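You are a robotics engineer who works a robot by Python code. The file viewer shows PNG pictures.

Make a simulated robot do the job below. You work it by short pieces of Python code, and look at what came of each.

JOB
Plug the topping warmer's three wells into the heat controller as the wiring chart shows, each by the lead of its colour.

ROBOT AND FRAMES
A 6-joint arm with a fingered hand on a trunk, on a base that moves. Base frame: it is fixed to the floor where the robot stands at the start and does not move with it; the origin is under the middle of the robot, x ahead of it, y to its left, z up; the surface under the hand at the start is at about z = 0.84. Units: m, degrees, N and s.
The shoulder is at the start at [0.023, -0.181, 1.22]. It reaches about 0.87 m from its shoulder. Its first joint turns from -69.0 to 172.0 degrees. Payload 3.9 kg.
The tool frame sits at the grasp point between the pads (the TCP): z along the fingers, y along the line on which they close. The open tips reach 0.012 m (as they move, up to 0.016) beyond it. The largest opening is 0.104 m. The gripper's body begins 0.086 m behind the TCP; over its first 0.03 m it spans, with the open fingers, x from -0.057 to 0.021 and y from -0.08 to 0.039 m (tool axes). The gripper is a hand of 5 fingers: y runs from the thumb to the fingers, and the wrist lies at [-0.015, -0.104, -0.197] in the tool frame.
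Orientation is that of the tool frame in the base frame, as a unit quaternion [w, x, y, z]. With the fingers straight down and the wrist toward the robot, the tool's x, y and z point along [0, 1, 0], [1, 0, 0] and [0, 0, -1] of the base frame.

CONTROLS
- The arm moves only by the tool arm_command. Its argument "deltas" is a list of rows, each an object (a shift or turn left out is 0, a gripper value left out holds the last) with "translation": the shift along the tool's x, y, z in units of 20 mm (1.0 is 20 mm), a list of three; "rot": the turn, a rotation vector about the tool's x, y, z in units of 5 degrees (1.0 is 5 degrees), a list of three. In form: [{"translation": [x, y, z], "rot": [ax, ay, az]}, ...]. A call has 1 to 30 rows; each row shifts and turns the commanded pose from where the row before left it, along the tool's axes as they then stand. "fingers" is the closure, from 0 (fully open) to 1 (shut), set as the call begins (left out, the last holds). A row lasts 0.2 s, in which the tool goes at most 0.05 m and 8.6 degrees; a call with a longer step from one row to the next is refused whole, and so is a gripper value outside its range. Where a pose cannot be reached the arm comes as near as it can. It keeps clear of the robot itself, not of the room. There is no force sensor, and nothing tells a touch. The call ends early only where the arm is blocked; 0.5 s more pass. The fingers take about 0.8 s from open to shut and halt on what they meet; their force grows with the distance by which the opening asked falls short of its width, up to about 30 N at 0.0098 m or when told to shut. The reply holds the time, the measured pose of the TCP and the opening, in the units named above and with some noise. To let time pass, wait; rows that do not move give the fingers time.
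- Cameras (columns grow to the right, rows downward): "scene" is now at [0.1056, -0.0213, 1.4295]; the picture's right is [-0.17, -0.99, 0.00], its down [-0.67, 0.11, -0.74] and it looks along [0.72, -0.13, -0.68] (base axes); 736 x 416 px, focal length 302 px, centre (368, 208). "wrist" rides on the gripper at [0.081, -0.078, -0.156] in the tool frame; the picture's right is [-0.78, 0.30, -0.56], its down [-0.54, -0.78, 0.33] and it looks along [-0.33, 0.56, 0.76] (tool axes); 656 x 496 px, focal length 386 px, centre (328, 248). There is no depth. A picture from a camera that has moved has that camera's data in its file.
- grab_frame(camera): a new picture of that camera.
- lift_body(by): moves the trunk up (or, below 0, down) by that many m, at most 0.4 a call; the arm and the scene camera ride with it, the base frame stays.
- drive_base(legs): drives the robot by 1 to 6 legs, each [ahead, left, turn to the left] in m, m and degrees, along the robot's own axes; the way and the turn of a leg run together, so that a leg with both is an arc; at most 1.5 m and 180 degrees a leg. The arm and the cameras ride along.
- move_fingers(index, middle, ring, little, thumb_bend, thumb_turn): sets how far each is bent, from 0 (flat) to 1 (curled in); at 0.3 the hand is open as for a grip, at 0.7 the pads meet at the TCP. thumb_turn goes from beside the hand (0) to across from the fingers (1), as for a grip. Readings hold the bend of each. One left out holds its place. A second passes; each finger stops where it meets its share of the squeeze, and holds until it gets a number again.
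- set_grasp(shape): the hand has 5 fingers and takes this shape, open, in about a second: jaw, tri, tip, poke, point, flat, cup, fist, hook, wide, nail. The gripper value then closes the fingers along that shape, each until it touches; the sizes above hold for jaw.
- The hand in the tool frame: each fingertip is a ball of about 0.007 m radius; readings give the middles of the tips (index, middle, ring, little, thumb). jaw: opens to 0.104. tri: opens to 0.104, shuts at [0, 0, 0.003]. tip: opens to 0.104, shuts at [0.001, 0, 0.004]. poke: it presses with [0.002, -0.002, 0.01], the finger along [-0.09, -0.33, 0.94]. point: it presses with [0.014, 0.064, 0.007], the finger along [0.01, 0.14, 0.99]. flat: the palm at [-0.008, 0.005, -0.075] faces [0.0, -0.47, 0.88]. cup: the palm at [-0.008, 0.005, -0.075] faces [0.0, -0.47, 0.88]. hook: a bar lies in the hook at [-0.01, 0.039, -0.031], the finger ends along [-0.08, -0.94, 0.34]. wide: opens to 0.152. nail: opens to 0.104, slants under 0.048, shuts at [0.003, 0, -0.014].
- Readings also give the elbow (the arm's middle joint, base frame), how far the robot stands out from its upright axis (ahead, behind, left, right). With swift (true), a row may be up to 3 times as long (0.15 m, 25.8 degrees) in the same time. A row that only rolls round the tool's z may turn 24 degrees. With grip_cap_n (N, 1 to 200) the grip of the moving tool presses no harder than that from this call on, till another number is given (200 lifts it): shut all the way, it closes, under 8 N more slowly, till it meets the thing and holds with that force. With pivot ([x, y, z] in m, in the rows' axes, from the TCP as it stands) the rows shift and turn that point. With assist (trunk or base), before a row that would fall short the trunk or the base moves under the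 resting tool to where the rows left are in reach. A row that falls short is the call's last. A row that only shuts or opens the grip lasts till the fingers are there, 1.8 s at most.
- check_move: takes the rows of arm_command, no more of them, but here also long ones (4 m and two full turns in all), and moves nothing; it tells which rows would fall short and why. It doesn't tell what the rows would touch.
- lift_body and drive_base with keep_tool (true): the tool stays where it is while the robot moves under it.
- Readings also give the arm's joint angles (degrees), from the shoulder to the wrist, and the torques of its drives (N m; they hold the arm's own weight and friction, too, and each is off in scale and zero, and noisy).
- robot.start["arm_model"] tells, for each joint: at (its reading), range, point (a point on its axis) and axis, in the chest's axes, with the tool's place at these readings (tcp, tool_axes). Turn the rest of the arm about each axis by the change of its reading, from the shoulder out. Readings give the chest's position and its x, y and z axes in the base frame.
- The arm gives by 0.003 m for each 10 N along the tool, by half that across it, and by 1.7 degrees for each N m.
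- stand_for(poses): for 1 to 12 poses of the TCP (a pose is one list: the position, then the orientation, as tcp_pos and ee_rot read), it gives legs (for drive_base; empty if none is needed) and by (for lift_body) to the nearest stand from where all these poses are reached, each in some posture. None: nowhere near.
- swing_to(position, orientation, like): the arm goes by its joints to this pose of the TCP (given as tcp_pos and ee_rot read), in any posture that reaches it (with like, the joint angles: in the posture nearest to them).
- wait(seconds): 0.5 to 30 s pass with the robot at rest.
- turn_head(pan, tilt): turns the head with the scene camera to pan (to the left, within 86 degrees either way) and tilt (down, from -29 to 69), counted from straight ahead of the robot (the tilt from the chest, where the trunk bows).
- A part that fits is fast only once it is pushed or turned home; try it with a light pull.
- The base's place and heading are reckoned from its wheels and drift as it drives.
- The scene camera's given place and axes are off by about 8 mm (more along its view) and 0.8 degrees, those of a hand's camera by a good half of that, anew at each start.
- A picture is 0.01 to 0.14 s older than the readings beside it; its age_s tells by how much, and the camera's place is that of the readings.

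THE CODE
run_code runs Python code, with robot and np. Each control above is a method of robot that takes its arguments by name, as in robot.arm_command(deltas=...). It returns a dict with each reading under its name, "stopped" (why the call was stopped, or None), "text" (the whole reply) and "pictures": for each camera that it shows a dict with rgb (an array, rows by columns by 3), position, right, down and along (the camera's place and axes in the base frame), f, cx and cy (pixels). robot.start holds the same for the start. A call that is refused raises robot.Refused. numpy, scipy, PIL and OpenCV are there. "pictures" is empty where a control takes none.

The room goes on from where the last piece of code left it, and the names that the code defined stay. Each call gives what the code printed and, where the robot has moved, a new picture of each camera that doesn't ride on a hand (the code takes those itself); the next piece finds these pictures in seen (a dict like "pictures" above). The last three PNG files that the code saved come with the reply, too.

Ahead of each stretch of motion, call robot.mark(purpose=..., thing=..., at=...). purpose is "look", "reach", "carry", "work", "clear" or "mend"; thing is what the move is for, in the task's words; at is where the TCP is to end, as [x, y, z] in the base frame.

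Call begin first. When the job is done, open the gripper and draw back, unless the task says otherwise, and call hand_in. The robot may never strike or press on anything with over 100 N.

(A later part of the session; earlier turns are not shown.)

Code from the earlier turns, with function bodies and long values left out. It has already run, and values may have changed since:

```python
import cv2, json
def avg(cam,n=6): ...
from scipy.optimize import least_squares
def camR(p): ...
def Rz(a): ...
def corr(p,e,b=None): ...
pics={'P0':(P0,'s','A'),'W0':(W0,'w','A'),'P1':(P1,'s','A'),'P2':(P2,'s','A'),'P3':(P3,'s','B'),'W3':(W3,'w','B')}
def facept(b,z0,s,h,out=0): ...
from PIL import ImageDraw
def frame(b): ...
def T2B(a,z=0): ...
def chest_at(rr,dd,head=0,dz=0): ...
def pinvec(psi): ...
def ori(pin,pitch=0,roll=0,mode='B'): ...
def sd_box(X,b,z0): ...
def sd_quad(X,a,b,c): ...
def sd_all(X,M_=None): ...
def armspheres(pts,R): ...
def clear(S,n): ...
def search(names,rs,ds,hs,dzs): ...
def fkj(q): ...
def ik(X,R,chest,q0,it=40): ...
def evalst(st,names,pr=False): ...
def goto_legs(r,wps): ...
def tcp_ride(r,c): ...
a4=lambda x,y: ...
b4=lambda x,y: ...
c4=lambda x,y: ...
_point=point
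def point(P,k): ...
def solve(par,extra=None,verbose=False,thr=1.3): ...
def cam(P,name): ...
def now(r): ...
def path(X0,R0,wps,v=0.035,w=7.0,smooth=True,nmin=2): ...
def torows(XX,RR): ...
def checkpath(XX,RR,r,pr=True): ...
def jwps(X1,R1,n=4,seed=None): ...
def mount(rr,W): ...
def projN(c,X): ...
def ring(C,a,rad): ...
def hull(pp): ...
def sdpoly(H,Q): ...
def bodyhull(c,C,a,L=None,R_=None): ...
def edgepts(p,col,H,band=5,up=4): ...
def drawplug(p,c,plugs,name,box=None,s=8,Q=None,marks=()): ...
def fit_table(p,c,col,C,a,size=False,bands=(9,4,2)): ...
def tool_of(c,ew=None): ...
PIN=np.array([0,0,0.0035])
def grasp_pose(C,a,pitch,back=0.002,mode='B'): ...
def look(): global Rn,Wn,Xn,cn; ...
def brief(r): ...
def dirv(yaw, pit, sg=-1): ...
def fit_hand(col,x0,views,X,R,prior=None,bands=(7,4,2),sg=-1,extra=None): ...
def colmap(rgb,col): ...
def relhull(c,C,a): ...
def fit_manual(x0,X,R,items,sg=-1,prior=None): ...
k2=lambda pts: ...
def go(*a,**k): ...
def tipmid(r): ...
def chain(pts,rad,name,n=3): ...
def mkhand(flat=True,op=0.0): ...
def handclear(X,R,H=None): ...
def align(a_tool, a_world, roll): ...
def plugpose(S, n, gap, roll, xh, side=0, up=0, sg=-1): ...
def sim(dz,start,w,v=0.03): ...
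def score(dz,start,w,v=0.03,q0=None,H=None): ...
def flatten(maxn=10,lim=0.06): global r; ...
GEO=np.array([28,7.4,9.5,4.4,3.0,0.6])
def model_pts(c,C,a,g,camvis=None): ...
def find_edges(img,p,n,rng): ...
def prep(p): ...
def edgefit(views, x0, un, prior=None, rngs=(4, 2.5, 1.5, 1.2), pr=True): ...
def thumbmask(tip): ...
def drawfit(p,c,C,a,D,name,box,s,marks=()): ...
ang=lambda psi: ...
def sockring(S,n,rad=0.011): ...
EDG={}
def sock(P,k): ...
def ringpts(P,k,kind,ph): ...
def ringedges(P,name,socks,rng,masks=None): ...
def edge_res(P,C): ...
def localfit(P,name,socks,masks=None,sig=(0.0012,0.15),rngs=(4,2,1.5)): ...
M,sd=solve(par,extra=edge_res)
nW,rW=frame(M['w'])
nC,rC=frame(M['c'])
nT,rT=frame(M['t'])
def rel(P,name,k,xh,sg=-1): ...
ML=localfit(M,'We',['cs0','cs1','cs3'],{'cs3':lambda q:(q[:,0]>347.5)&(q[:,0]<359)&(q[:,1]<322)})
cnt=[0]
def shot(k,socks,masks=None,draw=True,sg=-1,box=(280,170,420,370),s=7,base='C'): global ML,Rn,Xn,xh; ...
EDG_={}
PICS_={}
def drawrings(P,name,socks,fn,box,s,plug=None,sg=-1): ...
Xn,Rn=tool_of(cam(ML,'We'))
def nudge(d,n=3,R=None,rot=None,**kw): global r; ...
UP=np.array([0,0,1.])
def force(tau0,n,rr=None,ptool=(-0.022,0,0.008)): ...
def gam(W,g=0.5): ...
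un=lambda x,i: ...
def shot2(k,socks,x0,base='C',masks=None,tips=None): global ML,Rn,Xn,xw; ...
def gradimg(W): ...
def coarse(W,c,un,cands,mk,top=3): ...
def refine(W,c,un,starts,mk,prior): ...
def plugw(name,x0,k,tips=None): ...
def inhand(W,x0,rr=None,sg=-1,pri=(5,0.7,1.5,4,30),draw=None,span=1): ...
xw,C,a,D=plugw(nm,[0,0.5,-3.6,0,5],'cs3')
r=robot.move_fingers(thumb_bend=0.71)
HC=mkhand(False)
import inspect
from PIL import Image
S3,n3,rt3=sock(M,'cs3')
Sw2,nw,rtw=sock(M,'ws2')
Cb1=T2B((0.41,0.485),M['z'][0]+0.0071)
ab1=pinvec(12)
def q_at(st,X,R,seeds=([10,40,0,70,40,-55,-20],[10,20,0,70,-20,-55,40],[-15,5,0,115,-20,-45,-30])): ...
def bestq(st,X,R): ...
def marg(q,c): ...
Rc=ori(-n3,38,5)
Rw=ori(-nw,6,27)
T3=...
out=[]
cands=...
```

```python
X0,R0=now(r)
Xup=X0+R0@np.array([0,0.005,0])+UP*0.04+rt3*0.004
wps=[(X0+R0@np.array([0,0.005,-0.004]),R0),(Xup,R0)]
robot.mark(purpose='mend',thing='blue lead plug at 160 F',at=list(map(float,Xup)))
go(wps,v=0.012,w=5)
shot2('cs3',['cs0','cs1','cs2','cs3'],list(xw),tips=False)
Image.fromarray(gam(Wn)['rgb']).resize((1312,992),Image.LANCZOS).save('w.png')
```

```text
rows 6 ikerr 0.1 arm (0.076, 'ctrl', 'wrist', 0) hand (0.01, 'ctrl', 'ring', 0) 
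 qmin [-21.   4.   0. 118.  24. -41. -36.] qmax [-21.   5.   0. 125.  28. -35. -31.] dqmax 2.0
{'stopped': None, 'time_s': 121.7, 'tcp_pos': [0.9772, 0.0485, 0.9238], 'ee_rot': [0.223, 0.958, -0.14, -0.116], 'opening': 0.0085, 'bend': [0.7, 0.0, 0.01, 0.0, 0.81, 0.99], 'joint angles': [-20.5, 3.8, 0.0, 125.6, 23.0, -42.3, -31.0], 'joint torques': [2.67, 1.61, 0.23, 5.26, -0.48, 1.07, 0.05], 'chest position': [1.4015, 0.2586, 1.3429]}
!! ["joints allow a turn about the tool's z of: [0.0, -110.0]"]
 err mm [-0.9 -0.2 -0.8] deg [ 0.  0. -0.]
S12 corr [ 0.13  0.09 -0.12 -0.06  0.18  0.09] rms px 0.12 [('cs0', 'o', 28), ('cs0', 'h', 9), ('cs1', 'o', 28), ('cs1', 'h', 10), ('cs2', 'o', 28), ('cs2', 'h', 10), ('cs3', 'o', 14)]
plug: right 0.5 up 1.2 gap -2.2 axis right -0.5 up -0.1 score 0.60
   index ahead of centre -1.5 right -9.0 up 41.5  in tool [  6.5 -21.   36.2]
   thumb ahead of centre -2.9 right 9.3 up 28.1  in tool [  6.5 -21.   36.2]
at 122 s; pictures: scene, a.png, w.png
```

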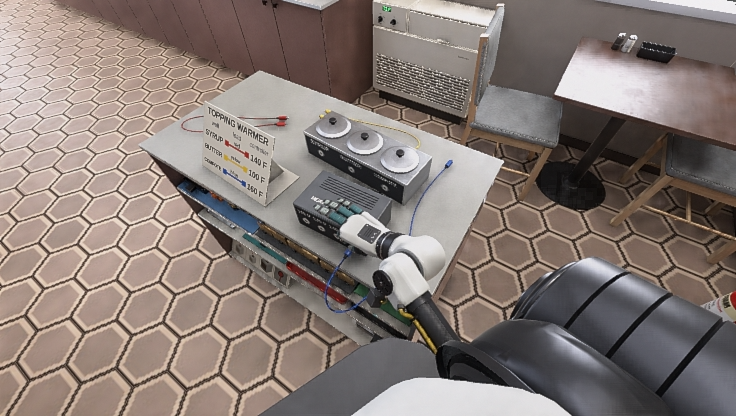

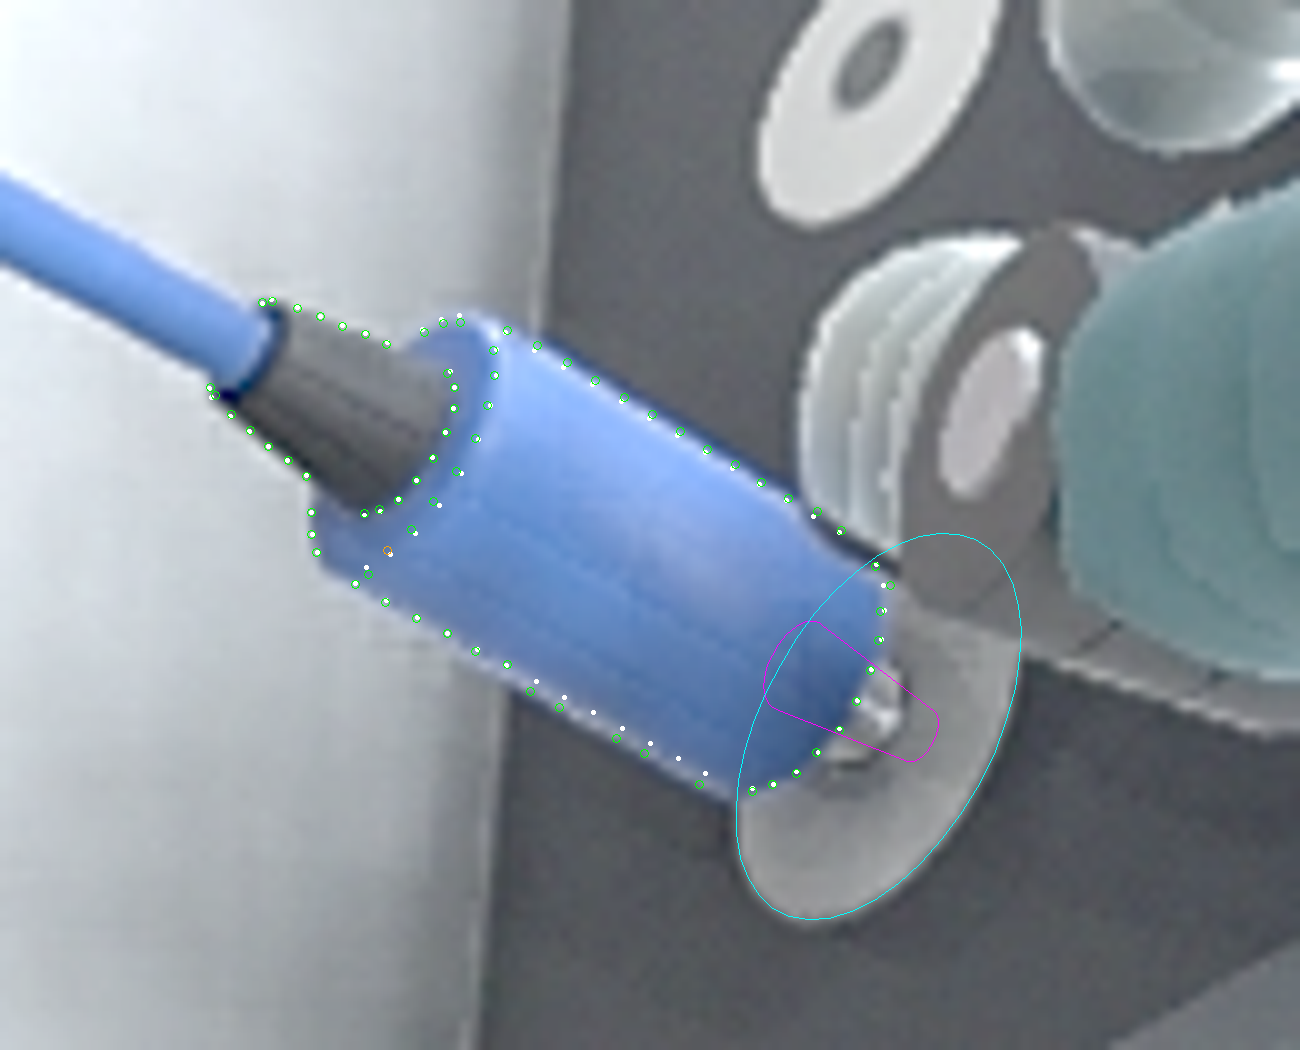

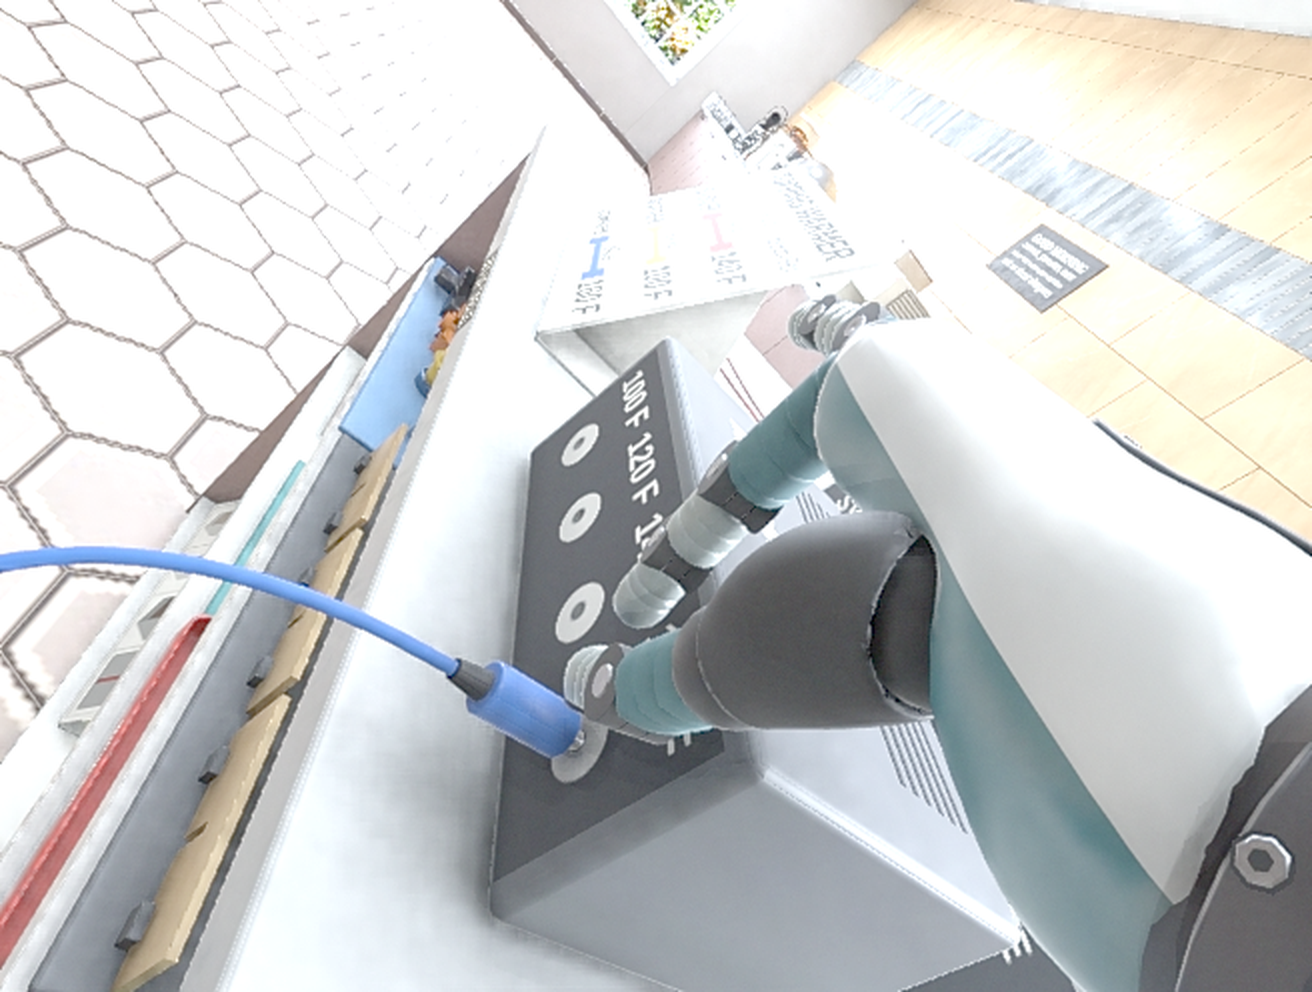

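```python
legs,end=goto_legs(r,[(0.622,-0.44,65)]); print(legs,end)
robot.mark(purpose='mend',thing='blue lead plug at 160 F',at=tcp_ride(r,end))
r=robot.drive_base(legs=legs); brief(r); print(r['robot x, y, heading'],end)
look(); Image.fromarray(Wn['rgb']).resize((1312,992),Image.LANCZOS).save('w.png')
```

```text
[[-0.05554542848137214, 0.11849723262445716, -0.06789787544607861]] [np.float64(1.507858110647374), np.float64(0.20320678091925493), np.float64(-130.06789787544608)]
{'stopped': None, 'time_s': 123.8, 'tcp_pos': [1.1059, 0.0134, 0.9243], 'ee_rot': [0.223, 0.958, -0.14, -0.116], 'opening': 0.0091, 'bend': [0.7, 0.0, 0.01, 0.0, 0.81, 0.99], 'joint angles': [-20.6, 4.0, 0.0, 125.6, 23.1, -42.3, -30.8], 'joint torques': [2.23, 1.77, 0.15, 5.09, -0.44, 1.12, 0.07], 'chest position': [1.5302, 0.2241, 1.3424]}
[1.5121, 0.1963, -130.2] [np.float64(1.507858110647374), np.float64(0.20320678091925493), np.float64(-130.06789787544608)]
at 124 s; pictures: scene, w.png
```

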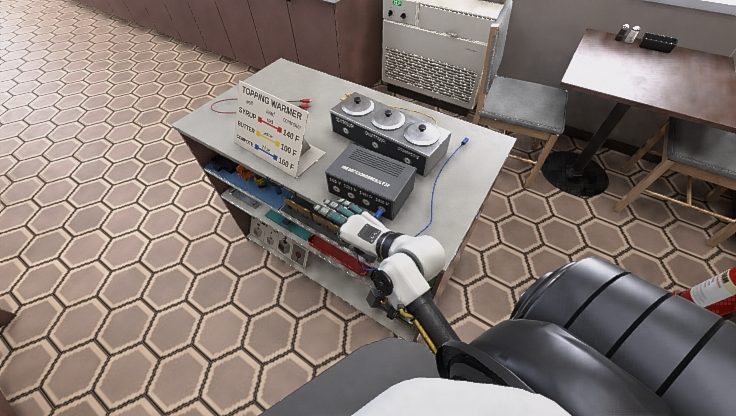

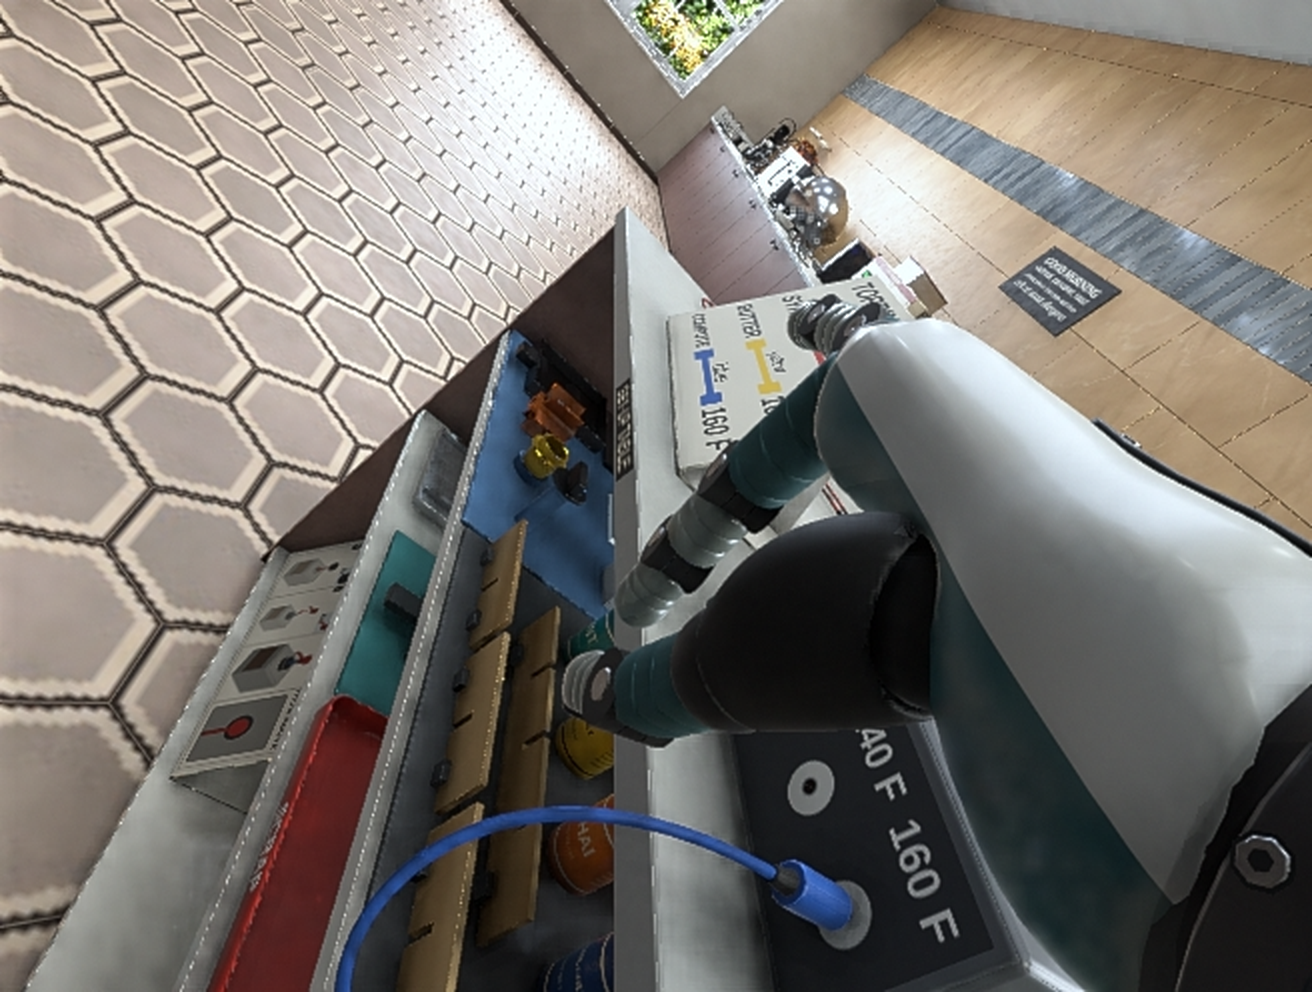

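```python
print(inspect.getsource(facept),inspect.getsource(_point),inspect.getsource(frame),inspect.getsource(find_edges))
def modeledges(P):
    z=P['z'][0]; E=[]
    t=P['t']; n,rt=frame(t); c0=np.array([t[0],t[1],z]); cs=[c0-rt*t[3]/2,c0+rt*t[3]/2,c0+rt*t[3]/2-n*t[4],c0-rt*t[3]/2-n*t[4]]
    E+=[(cs[i],cs[(i+1)%4],30) for i in range(4)]
    for k in'wc':
        b=P[k]; cs=[facept(b,z,-b[3]/2,b[5],0),facept(b,z,b[3]/2,b[5],0),facept(b,z,b[3]/2,b[5],-b[4]),facept(b,z,-b[3]/2,b[5],-b[4])]
        E+=[(cs[i],cs[(i+1)%4],10) for i in range(4)]
    ch=[point(P,k) for k in('chFL','chFR','chTR','chTL')]; E+=[(ch[i],ch[(i+1)%4],10) for i in range(4)]
    Pn=[];T=[]
    for a,b,N in E:
        for s in np.linspace(0.06,0.94,N): Pn.append(a+(b-a)*s); T.append((b-a)/np.linalg.norm(b-a))
    return np.array(Pn),np.array(T)
def register(p,rngs=(8,4,2,1.5),x0=(0,0,0),draw=True):
    Pn,T=modeledges(M); im=prep(p); x=np.r_[x0,0,0,0].astype(float)
    cm=lambda x:corr(p,M['es']+np.r_[0,0,0,x[3:]],np.array([x[0]/1000,x[1]/1000,x[2]]))
    for rng in rngs:
        c=cm(x); ok=((Pn-c['position'])@c['along']>0.1); pp=projN(c,Pn); ok&=(pp[:,0]>10)&(pp[:,0]<726)&(pp[:,1]>10)&(pp[:,1]<406)
        P_,T_=Pn[ok],T[ok]; pp=pp[ok]; t=projN(c,P_+T_*1e-3)-pp; t/=np.linalg.norm(t,axis=1)[:,None]; nn=np.c_[-t[:,1],t[:,0]]
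        q,st=find_edges(im,pp,nn,rng); w=(st>8)*1.0
        s=least_squares(lambda x:np.r_[w*((projN(cm(x),P_)-q)*nn).sum(1)/0.5,x[3:]/0.08,x[:2]/40,x[2]/3],x,loss='cauchy',f_scale=max(1,rng/2)); x=s.x
    e=np.abs(s.fun[:len(P_)]*0.5); print('offset',x.round(2),'inliers %d/%d'%(((e<0.7)&(w>0)).sum(),len(e)),'med',np.median(e[w>0]).round(2))
    if draw:
        im=Image.fromarray(p['rgb']).resize((1472,832),Image.LANCZOS); d=ImageDraw.Draw(im)
        for (u,v),ee,ww in zip(projN(cm(x),P_)*2,e,w): d.ellipse([u-2,v-2,u+2,v+2],fill='lime' if ee<0.7 and ww else 'red')
        im.save('s.png')
    return np.array([x[0]/1000,x[1]/1000,x[2]])
Ps=avg('scene',4); b=register(Ps); print('check at stand C:'); register(pics['P6'][0],draw=False); register(pics['P4'][0],draw=False)
```

```text
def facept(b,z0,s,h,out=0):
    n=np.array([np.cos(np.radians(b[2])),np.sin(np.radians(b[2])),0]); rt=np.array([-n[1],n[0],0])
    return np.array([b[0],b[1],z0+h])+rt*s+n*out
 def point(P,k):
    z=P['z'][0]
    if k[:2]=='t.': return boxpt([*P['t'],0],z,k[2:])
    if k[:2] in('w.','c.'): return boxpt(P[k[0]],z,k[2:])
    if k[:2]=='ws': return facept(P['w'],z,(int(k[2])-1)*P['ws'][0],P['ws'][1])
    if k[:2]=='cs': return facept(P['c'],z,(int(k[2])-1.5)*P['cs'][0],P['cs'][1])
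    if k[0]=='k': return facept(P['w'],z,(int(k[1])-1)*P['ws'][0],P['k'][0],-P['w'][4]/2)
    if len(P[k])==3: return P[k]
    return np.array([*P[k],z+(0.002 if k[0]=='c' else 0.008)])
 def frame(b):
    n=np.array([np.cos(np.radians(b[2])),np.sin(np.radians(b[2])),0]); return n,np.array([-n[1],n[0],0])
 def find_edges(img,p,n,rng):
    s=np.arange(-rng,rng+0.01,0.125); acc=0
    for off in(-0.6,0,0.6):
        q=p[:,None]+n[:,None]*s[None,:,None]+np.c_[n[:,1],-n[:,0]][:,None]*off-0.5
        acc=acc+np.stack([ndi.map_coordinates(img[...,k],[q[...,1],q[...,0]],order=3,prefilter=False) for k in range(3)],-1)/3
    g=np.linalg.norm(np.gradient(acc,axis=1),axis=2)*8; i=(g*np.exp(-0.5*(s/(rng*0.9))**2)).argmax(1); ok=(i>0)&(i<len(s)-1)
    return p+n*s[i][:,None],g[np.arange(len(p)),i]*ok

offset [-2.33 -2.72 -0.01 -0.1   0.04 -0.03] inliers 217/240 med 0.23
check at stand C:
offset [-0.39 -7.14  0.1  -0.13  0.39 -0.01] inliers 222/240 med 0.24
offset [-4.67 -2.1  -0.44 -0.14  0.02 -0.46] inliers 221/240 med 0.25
at 124 s; pictures: s.png
```

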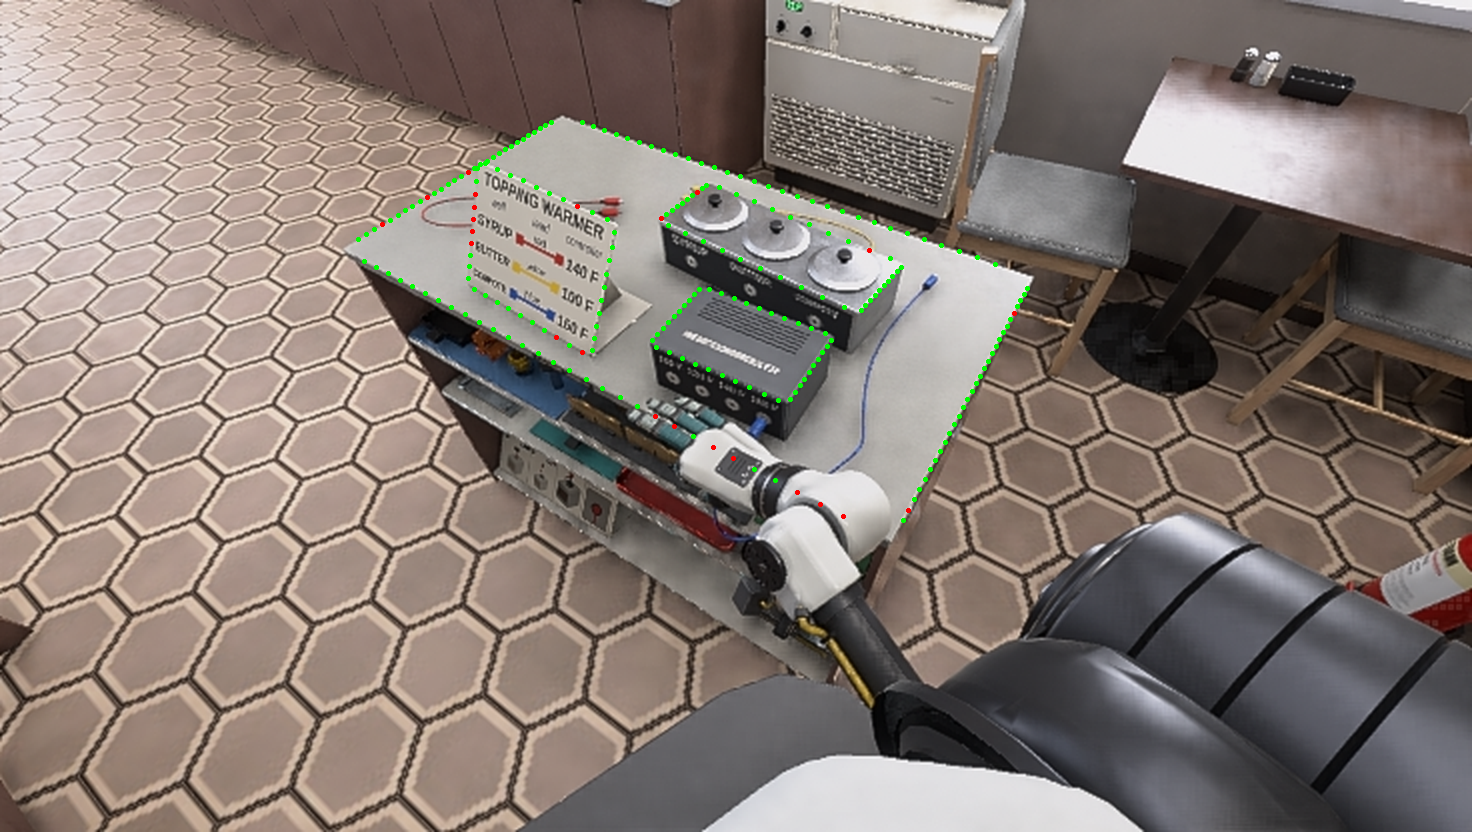

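```python
def rebase(b):
    global M,nW,rW,nC,rC,nT,rT
    c=np.array([0.85,-0.15]); Q=Rz(-b[2])[:2,:2]; f=lambda p:Q@(np.array(p[:2])-c-b[:2])+c; M=dict(M)
    for k in('t','w','c'): v=M[k].copy(); v[:2]=f(v); v[2]-=b[2]; M[k]=v
    for k in('chBR','chBL','chFL','chFR','chTR','chTL','r1','r2','y1','y2','b1','b2'): v=M[k].copy(); v[:2]=f(v); M[k]=v
    nW,rW=frame(M['w']); nC,rC=frame(M['c']); nT,rT=frame(M['t'])
def wreg(socks,rngs=(8,4,2,1.5),sig=(0.006,0.1),masks=None,apply=True):
    # shift the model so that the rings fall where the hand camera sees them
    W=avg('wrist',4); pics['R']=(W,'w','none'); P=localfit(M,'R',socks,masks,sig=sig,rngs=rngs)
    c1=cam(P,'R'); c0=corr(W,M['ew']); S=np.mean([point(M,k) for k in socks],0); S0=camR(c0)@camR(c1).T@(S-c1['position'])+c0['position']
    u=projN(c1,[S])[0].astype(int); drawrings(P,'R',socks,'a.png',(u[0]-110,u[1]-110,u[0]+110,u[1]+110),5); EDG.pop('R'); pics.pop('R')
    print('sockets seen at +',((S0-S)*1000).round(1))
    if apply: rebase(np.array([*(S-S0)[:2],0]))
    return S0-S
print(np.allclose(nW,frame(M['w'])[0],atol=2e-3),np.allclose(nT,frame(M['t'])[0],atol=2e-3),nT,frame(M['t'])[0])
M0=dict(M)
wreg(['cs2','cs3'],apply=False)
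S3,n3,rt3=sock(M,'cs3'); Rg=ori(-n3,40,5); Xh=S3+n3*0.030+UP*0.03-Rg@PIN
X0,R0=now(r); go([(Xh,Rg)],v=0.025,w=6,dry=True); print(handclear(Xh,Rg,HC))
```

```text
True True [ 0.9656 -0.26    0.    ] [ 0.9656 -0.26    0.    ]
R corr [-0.1   0.27  0.78  0.01  0.03  0.02] rms px 0.11 [('cs2', 'o', 28), ('cs2', 'h', 10), ('cs3', 'o', 22)]
sockets seen at + [0.6 0.3 0.4]
rows 9 ikerr 0.1 arm (0.12, 'ctrl', 'wrist', 9) hand (0.022, 'ctrl', 'thumb', 9) 
 qmin [-21.   4.   0. 110. -10. -48. -34.] qmax [ -8.   5.   0. 125.  24. -41. -30.] dqmax 5.0
every row is in reach
{'camera': ('table', 171), 'flange': ('ctrl', 113), 'index': ('ctrl', 23), 'little': ('ctrl', 38), 'middle': ('ctrl', 40), 'palm': ('ctrl', 78), 'ring': ('ctrl', 35), 'thumb': ('ctrl', 22)}
at 124 s; pictures: scene, a.png
```

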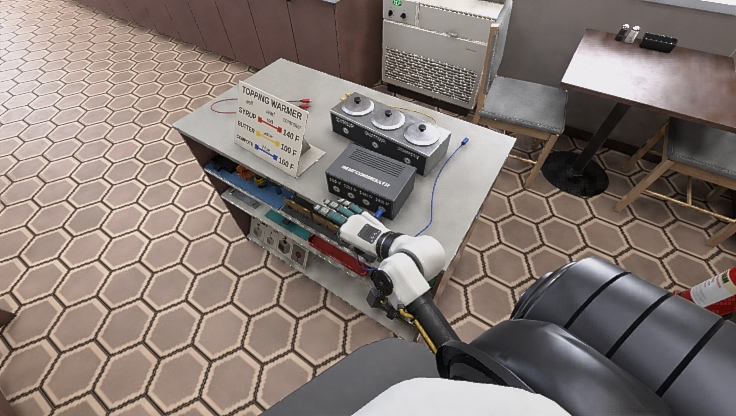

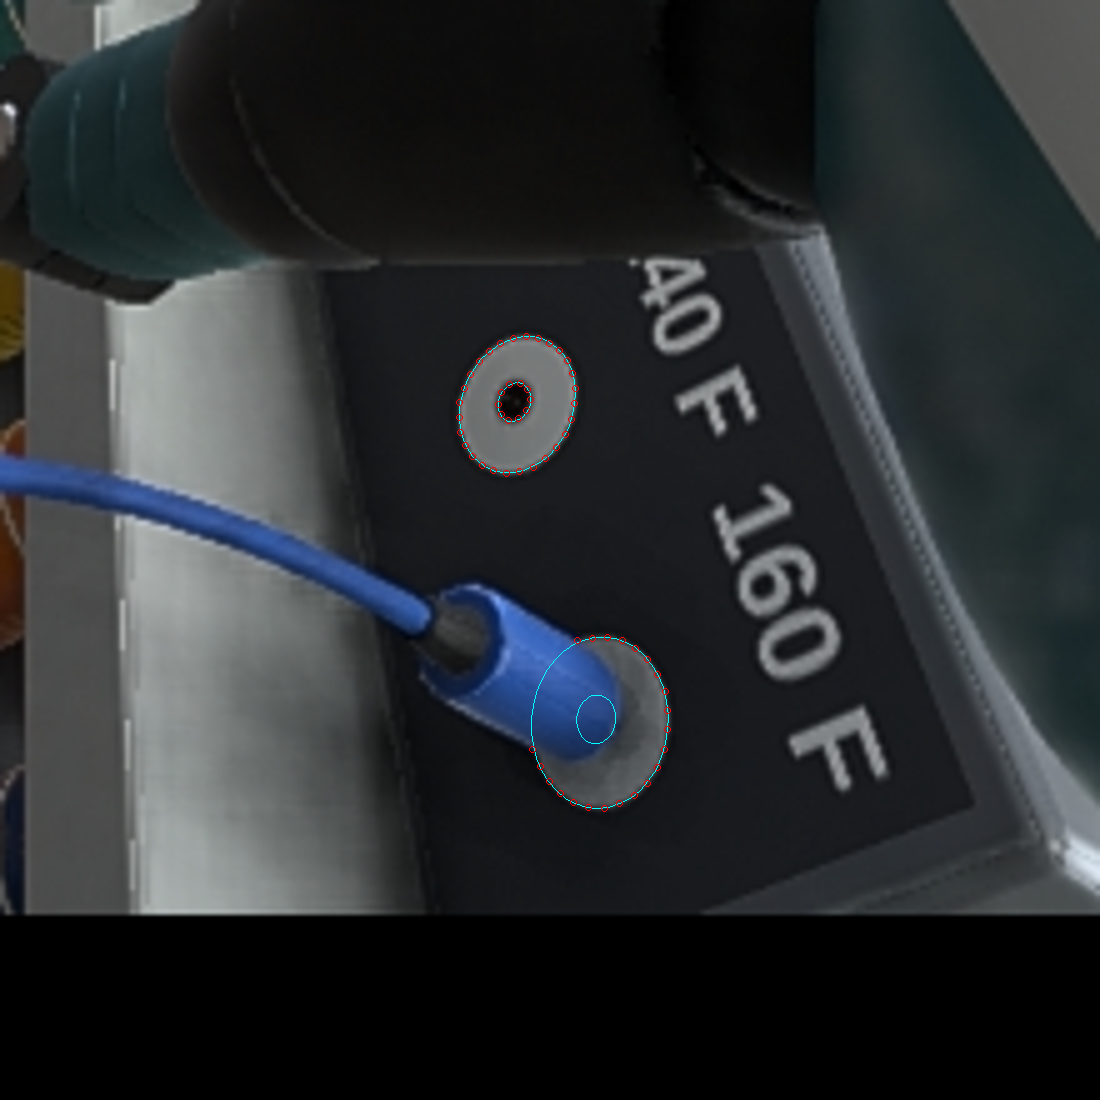

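```python
robot.mark(purpose='mend',thing='blue lead plug at 160 F',at=list(map(float,Xh)))
r=robot.set_grasp(shape='tip'); print(r['bend'],r['opening'])
Xh=S3+n3*0.032+UP*0.02-Rg@PIN
go([(Xh+n3*0.02+UP*0.012,ori(-n3,34,9)),(Xh,Rg)],v=0.022,w=6,fingers=0.73,grip_cap_n=200)
print(r['fingertips'])
shot2('cs3',['cs0','cs1','cs2','cs3'],list(xw),tips=False)
Image.fromarray(gam(Wn)['rgb']).resize((1312,992),Image.LANCZOS).save('w.png')
```

```text
[0.33, 0.89, 0.92, 0.93, 0.31, 0.97] 0.0969
rows 9 ikerr 0.0 arm (0.116, 'ctrl', 'wrist', 9) hand (0.022, 'ctrl', 'ring', 9) 
 qmin [-21.   3.   0. 109. -10. -49. -34.] qmax [ -8.   6.   0. 125.  24. -42. -30.] dqmax 5.0
{'stopped': None, 'time_s': 127.2, 'tcp_pos': [0.9908, 0.0464, 0.9046], 'ee_rot': [0.001, 0.931, -0.118, -0.344], 'opening': 0.026, 'bend': [0.59, 0.93, 0.95, 0.96, 0.6, 1.0], 'joint angles': [-8.1, 2.3, 0.0, 109.7, -11.3, -46.8, -34.5], 'joint torques': [4.98, 1.5, 0.3, 5.07, -1.05, 0.95, 0.01], 'chest position': [1.5283, 0.2233, 1.3417]}
!! ["joints allow a turn about the tool's z of: [0.0, -150.0]"]
 err mm [ 0.4 -1.3  1.6] deg [ 0.23 -0.02 -0.16]
[[0.0008, 0.0205, 0.0038], [-0.0087, -0.0031, -0.0465], [-0.0249, -0.0066, -0.0563], [-0.037, -0.0078, -0.0608], [-0.0003, -0.0213, 0.0035]]
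S13 corr [-0.1  -0.05  0.29 -0.15 -0.07  0.04] rms px 0.14 [('cs0', 'o', 28), ('cs0', 'h', 10), ('cs1', 'o', 28), ('cs1', 'h', 10), ('cs2', 'o', 17), ('cs2', 'h', 10), ('cs3', 'o', 15)]
plug: right 2.9 up 3.2 gap 4.8 axis right -2.0 up -1.8 score 0.54
   index ahead of centre -3.3 right -23.8 up 17.3  in tool [ 7.7 -4.6 17.8]
   thumb ahead of centre -4.2 right 18.0 up 14.7  in tool [ 7.7 -4.6 17.8]
at 127 s; pictures: scene, a.png, w.png
```

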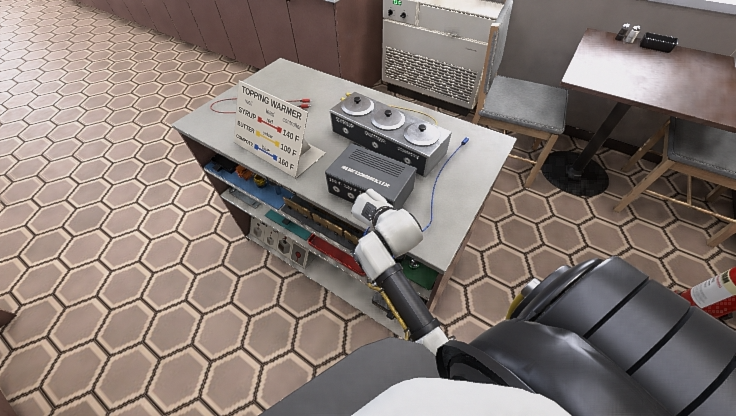

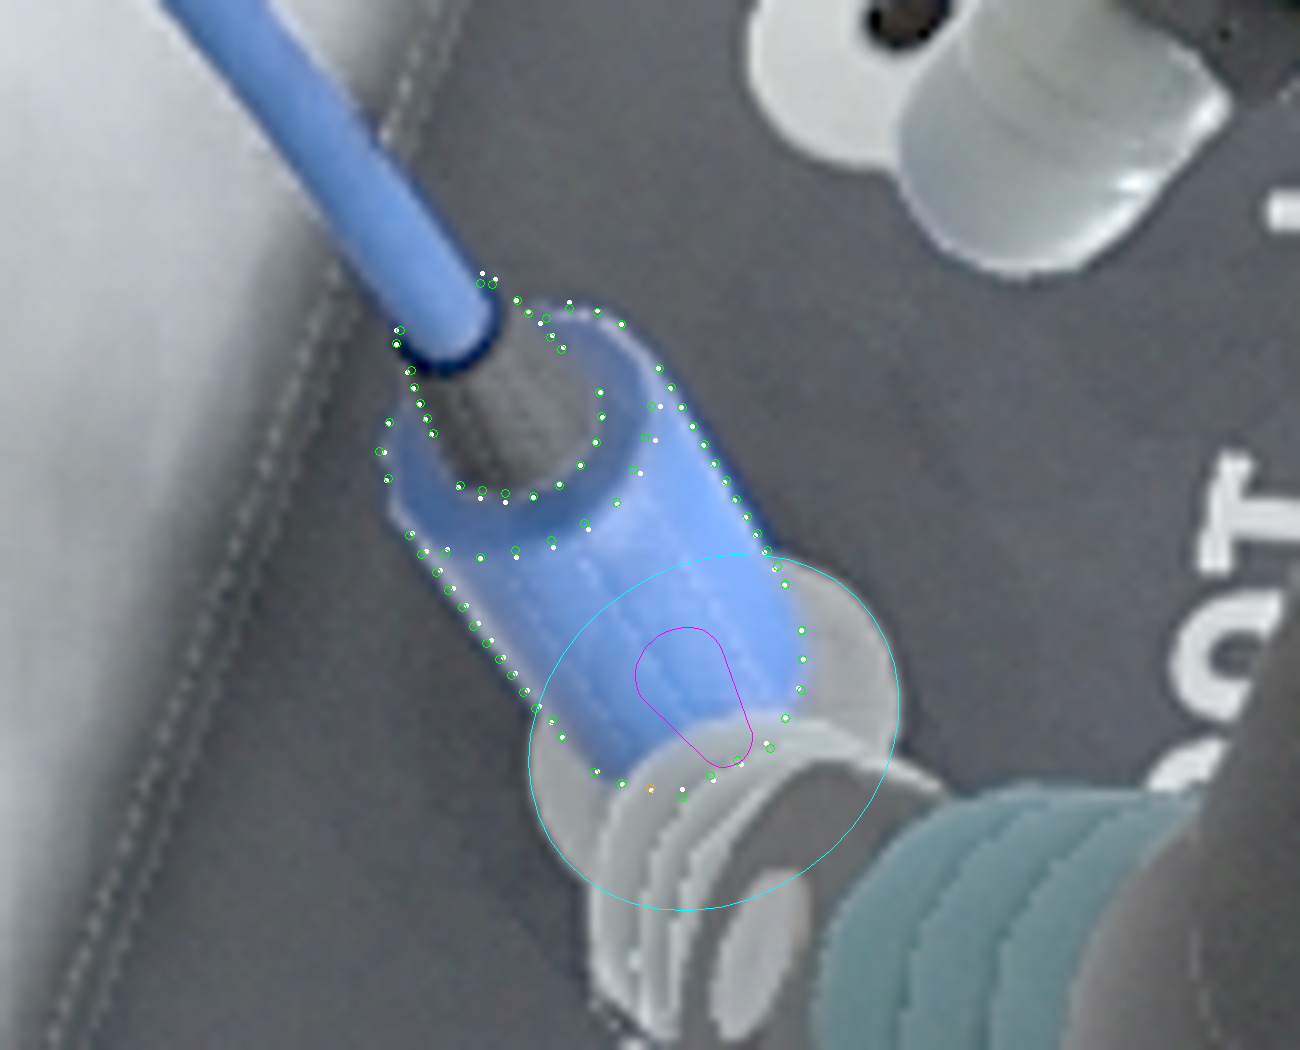

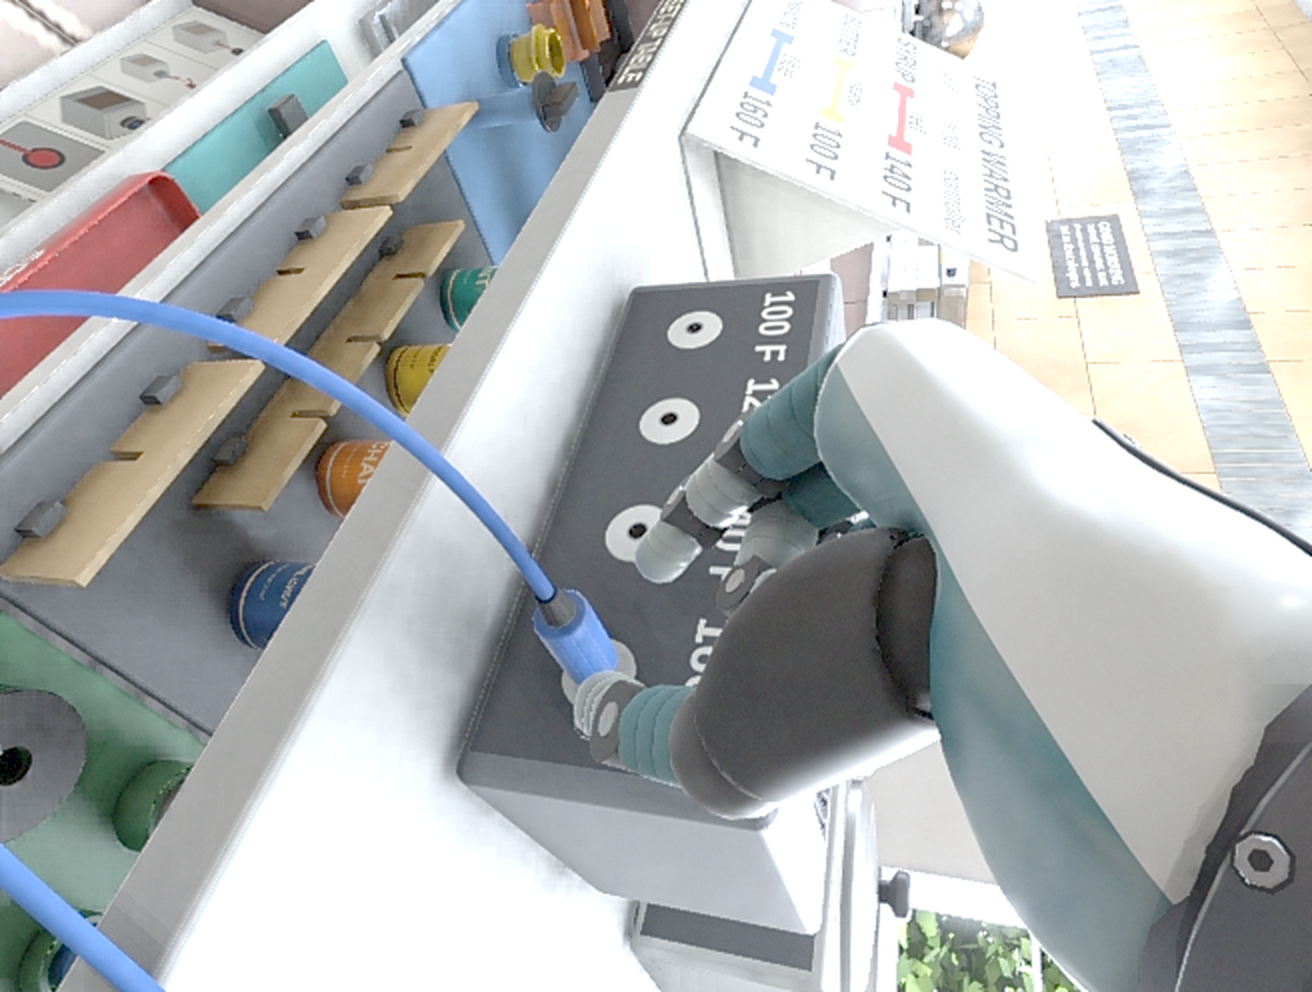

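```python
views=[]
for nm,socks in(('S12',['cs0','cs1','cs2','cs3']),('S13',['cs0','cs1','cs2','cs3'])):
    pics[nm]=PICS_[nm]; P=localfit(M,nm,socks,rngs=(3,2,1.5)); views.append((gam(pics[nm][0]),cam(P,nm),None)); pics.pop(nm); EDG.pop(nm)
def m13(pp): # hide what the thumb covers
    poly=np.array([(560,1050),(590,800),(660,740),(790,700),(1000,780),(1000,1050)])/10+o13; return np.array([cv2.pointPolygonTest(poly.astype(np.float32),(float(a),float(b)),True)<-1 for a,b in pp])*1.0
def un(x,i):
    a=-n3+rt3*np.tan(np.radians(x[3]))+UP*np.tan(np.radians(x[4])); a/=np.linalg.norm(a); g=np.r_[x[5:10],0.6]
    return S3+(rt3*x[0]+UP*x[1]+n3*x[2])/1000-a*g[0]/2000,a,g
C13=S3+(rt3*2.9+UP*3.2+n3*(4.8+23.5))/1000; u=projN(views[1][1],[C13])[0].astype(int); o13=np.array([u[0]-60,u[1]-55]); views[1]=(*views[1][:2],m13)
x0=np.r_[0,0,7,0,0,GEO[:5]]
x,D=edgefit(views,x0,un,(x0,np.array([.3,.3,10,3,3,3,1,2,1,1])),(5,3,2,1.5,1.3),pr=False); print(x.round(2))
GEOs=GEO.copy(); GEO=un(x,0)[2]
for i,fn in enumerate(('a.png','b.png')):
    C,a,_=un(x,i); u=projN(views[i][1],[C])[0].astype(int); drawfit(views[i][0],views[i][1],C,a,D[i],fn,(u[0]-50,u[1]-45,u[0]+50,u[1]+45),10,marks=[ring(S3,n3,0.0111)])
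GEO=GEOs
```

```text
S12 corr [ 0.13  0.09 -0.12 -0.06  0.18  0.09] rms px 0.12 [('cs0', 'o', 28), ('cs0', 'h', 9), ('cs1', 'o', 28), ('cs1', 'h', 10), ('cs2', 'o', 28), ('cs2', 'h', 10), ('cs3', 'o', 14)]
S13 corr [-0.1  -0.05  0.29 -0.15 -0.07  0.04] rms px 0.14 [('cs0', 'o', 28), ('cs0', 'h', 10), ('cs1', 'o', 28), ('cs1', 'h', 10), ('cs2', 'o', 17), ('cs2', 'h', 10), ('cs3', 'o', 15)]
[ 0.57  0.79  7.23  1.6   1.45 27.31  7.58  9.78  4.31  2.68]
at 127 s; pictures: a.png, b.png
```

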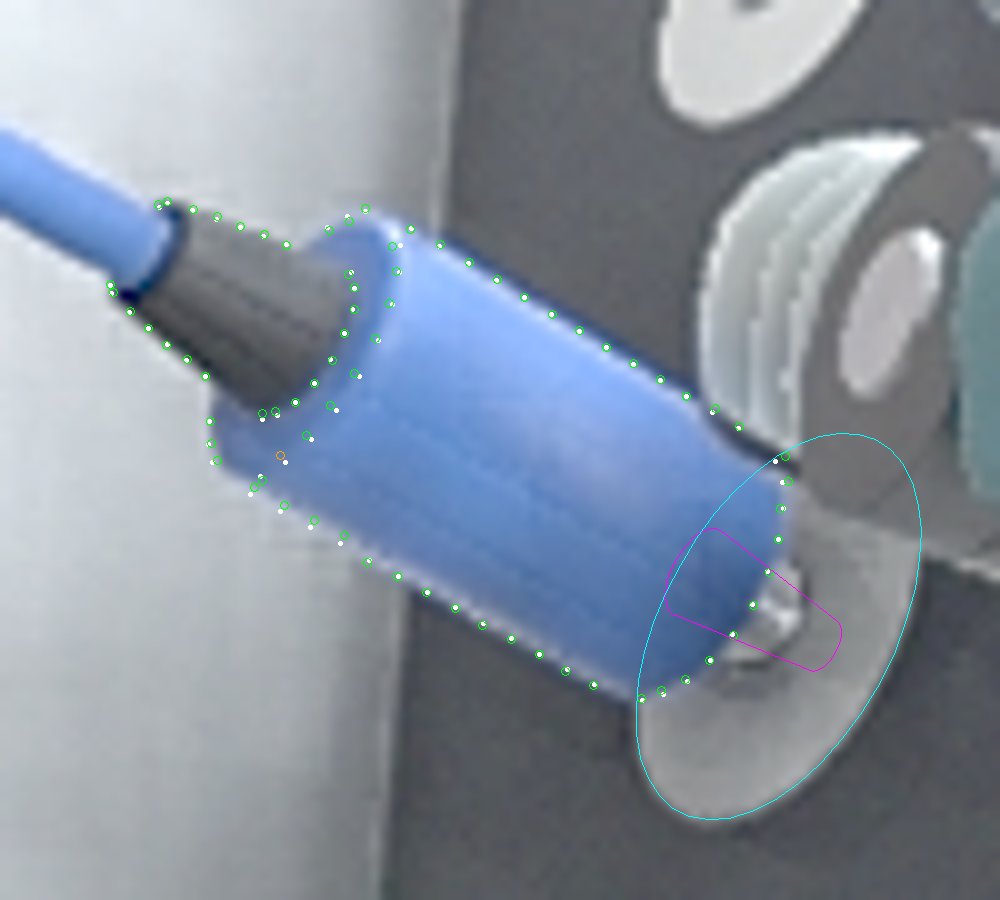

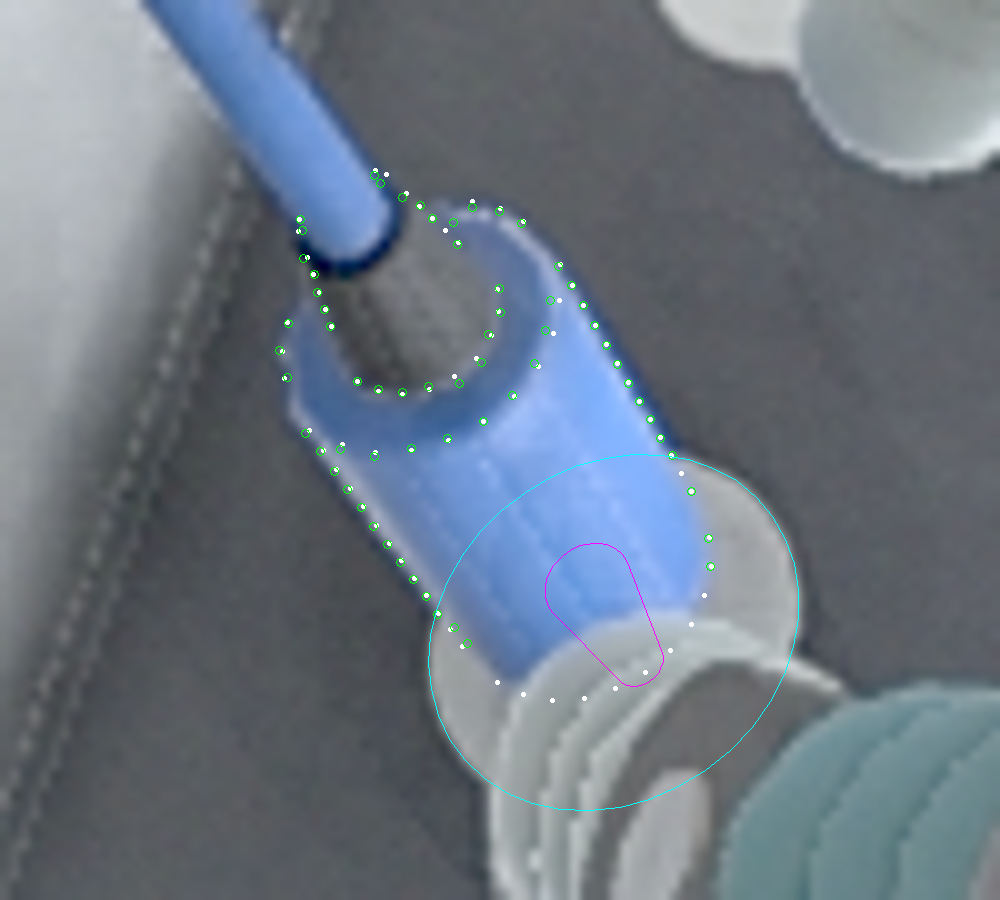

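```python
def plugax(name,k,g0,tips=None,draw='a.png',fix=0.3):
    # plug standing in socket k: its body's distance from the panel
    c=cam(ML,name); S,n,rt=sock(ML,k); W=gam(pics[name][0]); mk=(thumbmask(r['fingertips'][4]) if tips is None else tips) or None
    G2=np.array([27.5,7.5,9.75,4.3,2.75,0.6])
    def un(x,i):
        a=-n+rt*np.tan(np.radians(x[3]))+UP*np.tan(np.radians(x[4])); a/=np.linalg.norm(a); return S+(rt*x[0]+UP*x[1]+n*x[2])/1000-a*G2[0]/2000,a,G2
    cands=[[0.2,0.4,g,ar,au] for g in np.arange(max(-1,g0-7),g0+4,0.75) for ar in range(-6,7,3) for au in range(-6,7,3)]
    sc,x,D=refine(W,c,un,coarse(W,c,un,cands,mk),mk,lambda s:(np.array([0.2,0.4,s[2],0,0]),np.array([fix,fix,10,5,5])))
    X,R=tool_of(c); C,a,_=un(x,0); f=np.array(r['fingertips'])
    print('plug: right %.1f up %.1f OFF PANEL %.1f axis right %.1f up %.1f'%tuple(x),'score %.2f'%sc)
    for nm,i in(('index',0),('thumb',4)): d=(X+R@f[i]-S)*1000; print('  ',nm,'from panel %.1f right %.1f up %.1f'%(d@n,d@rt,d[2]),'| behind centre %.1f'%((C-X-R@f[i])@a*1000))
    u=projN(c,[C])[0].astype(int); GE=globals()['GEO']; globals()['GEO']=G2
    drawfit(W,c,C,a,D[0],draw,(u[0]-60,u[1]-55,u[0]+70,u[1]+50),10,marks=[ring(S,n,0.0111)]); globals()['GEO']=GE
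    return x
def shot3(k,socks,g0,tips=None,masks=None):
    global ML,Xn,Rn,xs
    look(); cnt[0]+=1; name='S%d'%cnt[0]; pics[name]=(Wn,'w','none'); ML=localfit(M,name,socks,masks,rngs=(3,2,1.5)); Xn,Rn=tool_of(cam(ML,name))
    xs=plugax(name,k,g0,tips); EDG_[name]=EDG.pop(name); PICS_[name]=pics.pop(name)
f=np.array(r['fingertips']); mid=(f[0]+f[4])/2; tgt=S3+n3*0.0245+UP*0.0004+rt3*0.0002
d=tgt-(Xn+Rn@np.array([0.0003,-0.0002,0.0035])); print(d*1000)
robot.mark(purpose='mend',thing='blue lead plug at 160 F',at=list(map(float,np.array(r['tcp_pos'])+d)))
nudge(d,4)
shot3('cs3',['cs0','cs1','cs2'],7)
```

```text
[ -7.1515   1.1531 -19.5679]
128.4 None 0.026 [5.34, 2.25, 0.17, 4.98, -0.97, 1.02, 0.08] [0.0008, 0.0205, 0.0038] [-0.0003, -0.0213, 0.0035] []
S14 corr [-0.26 -0.06 -0.6   0.03 -0.03 -0.02] rms px 0.15 [('cs0', 'o', 28), ('cs0', 'h', 10), ('cs1', 'o', 24), ('cs1', 'h', 10)]
plug: right 0.5 up 0.5 OFF PANEL 7.3 axis right 0.4 up 0.2 score 0.69
   index from panel 24.8 right -20.3 up 1.5 | behind centre 3.9
   thumb from panel 24.4 right 21.4 up -1.2 | behind centre 3.2
at 128 s; pictures: scene, a.png
```

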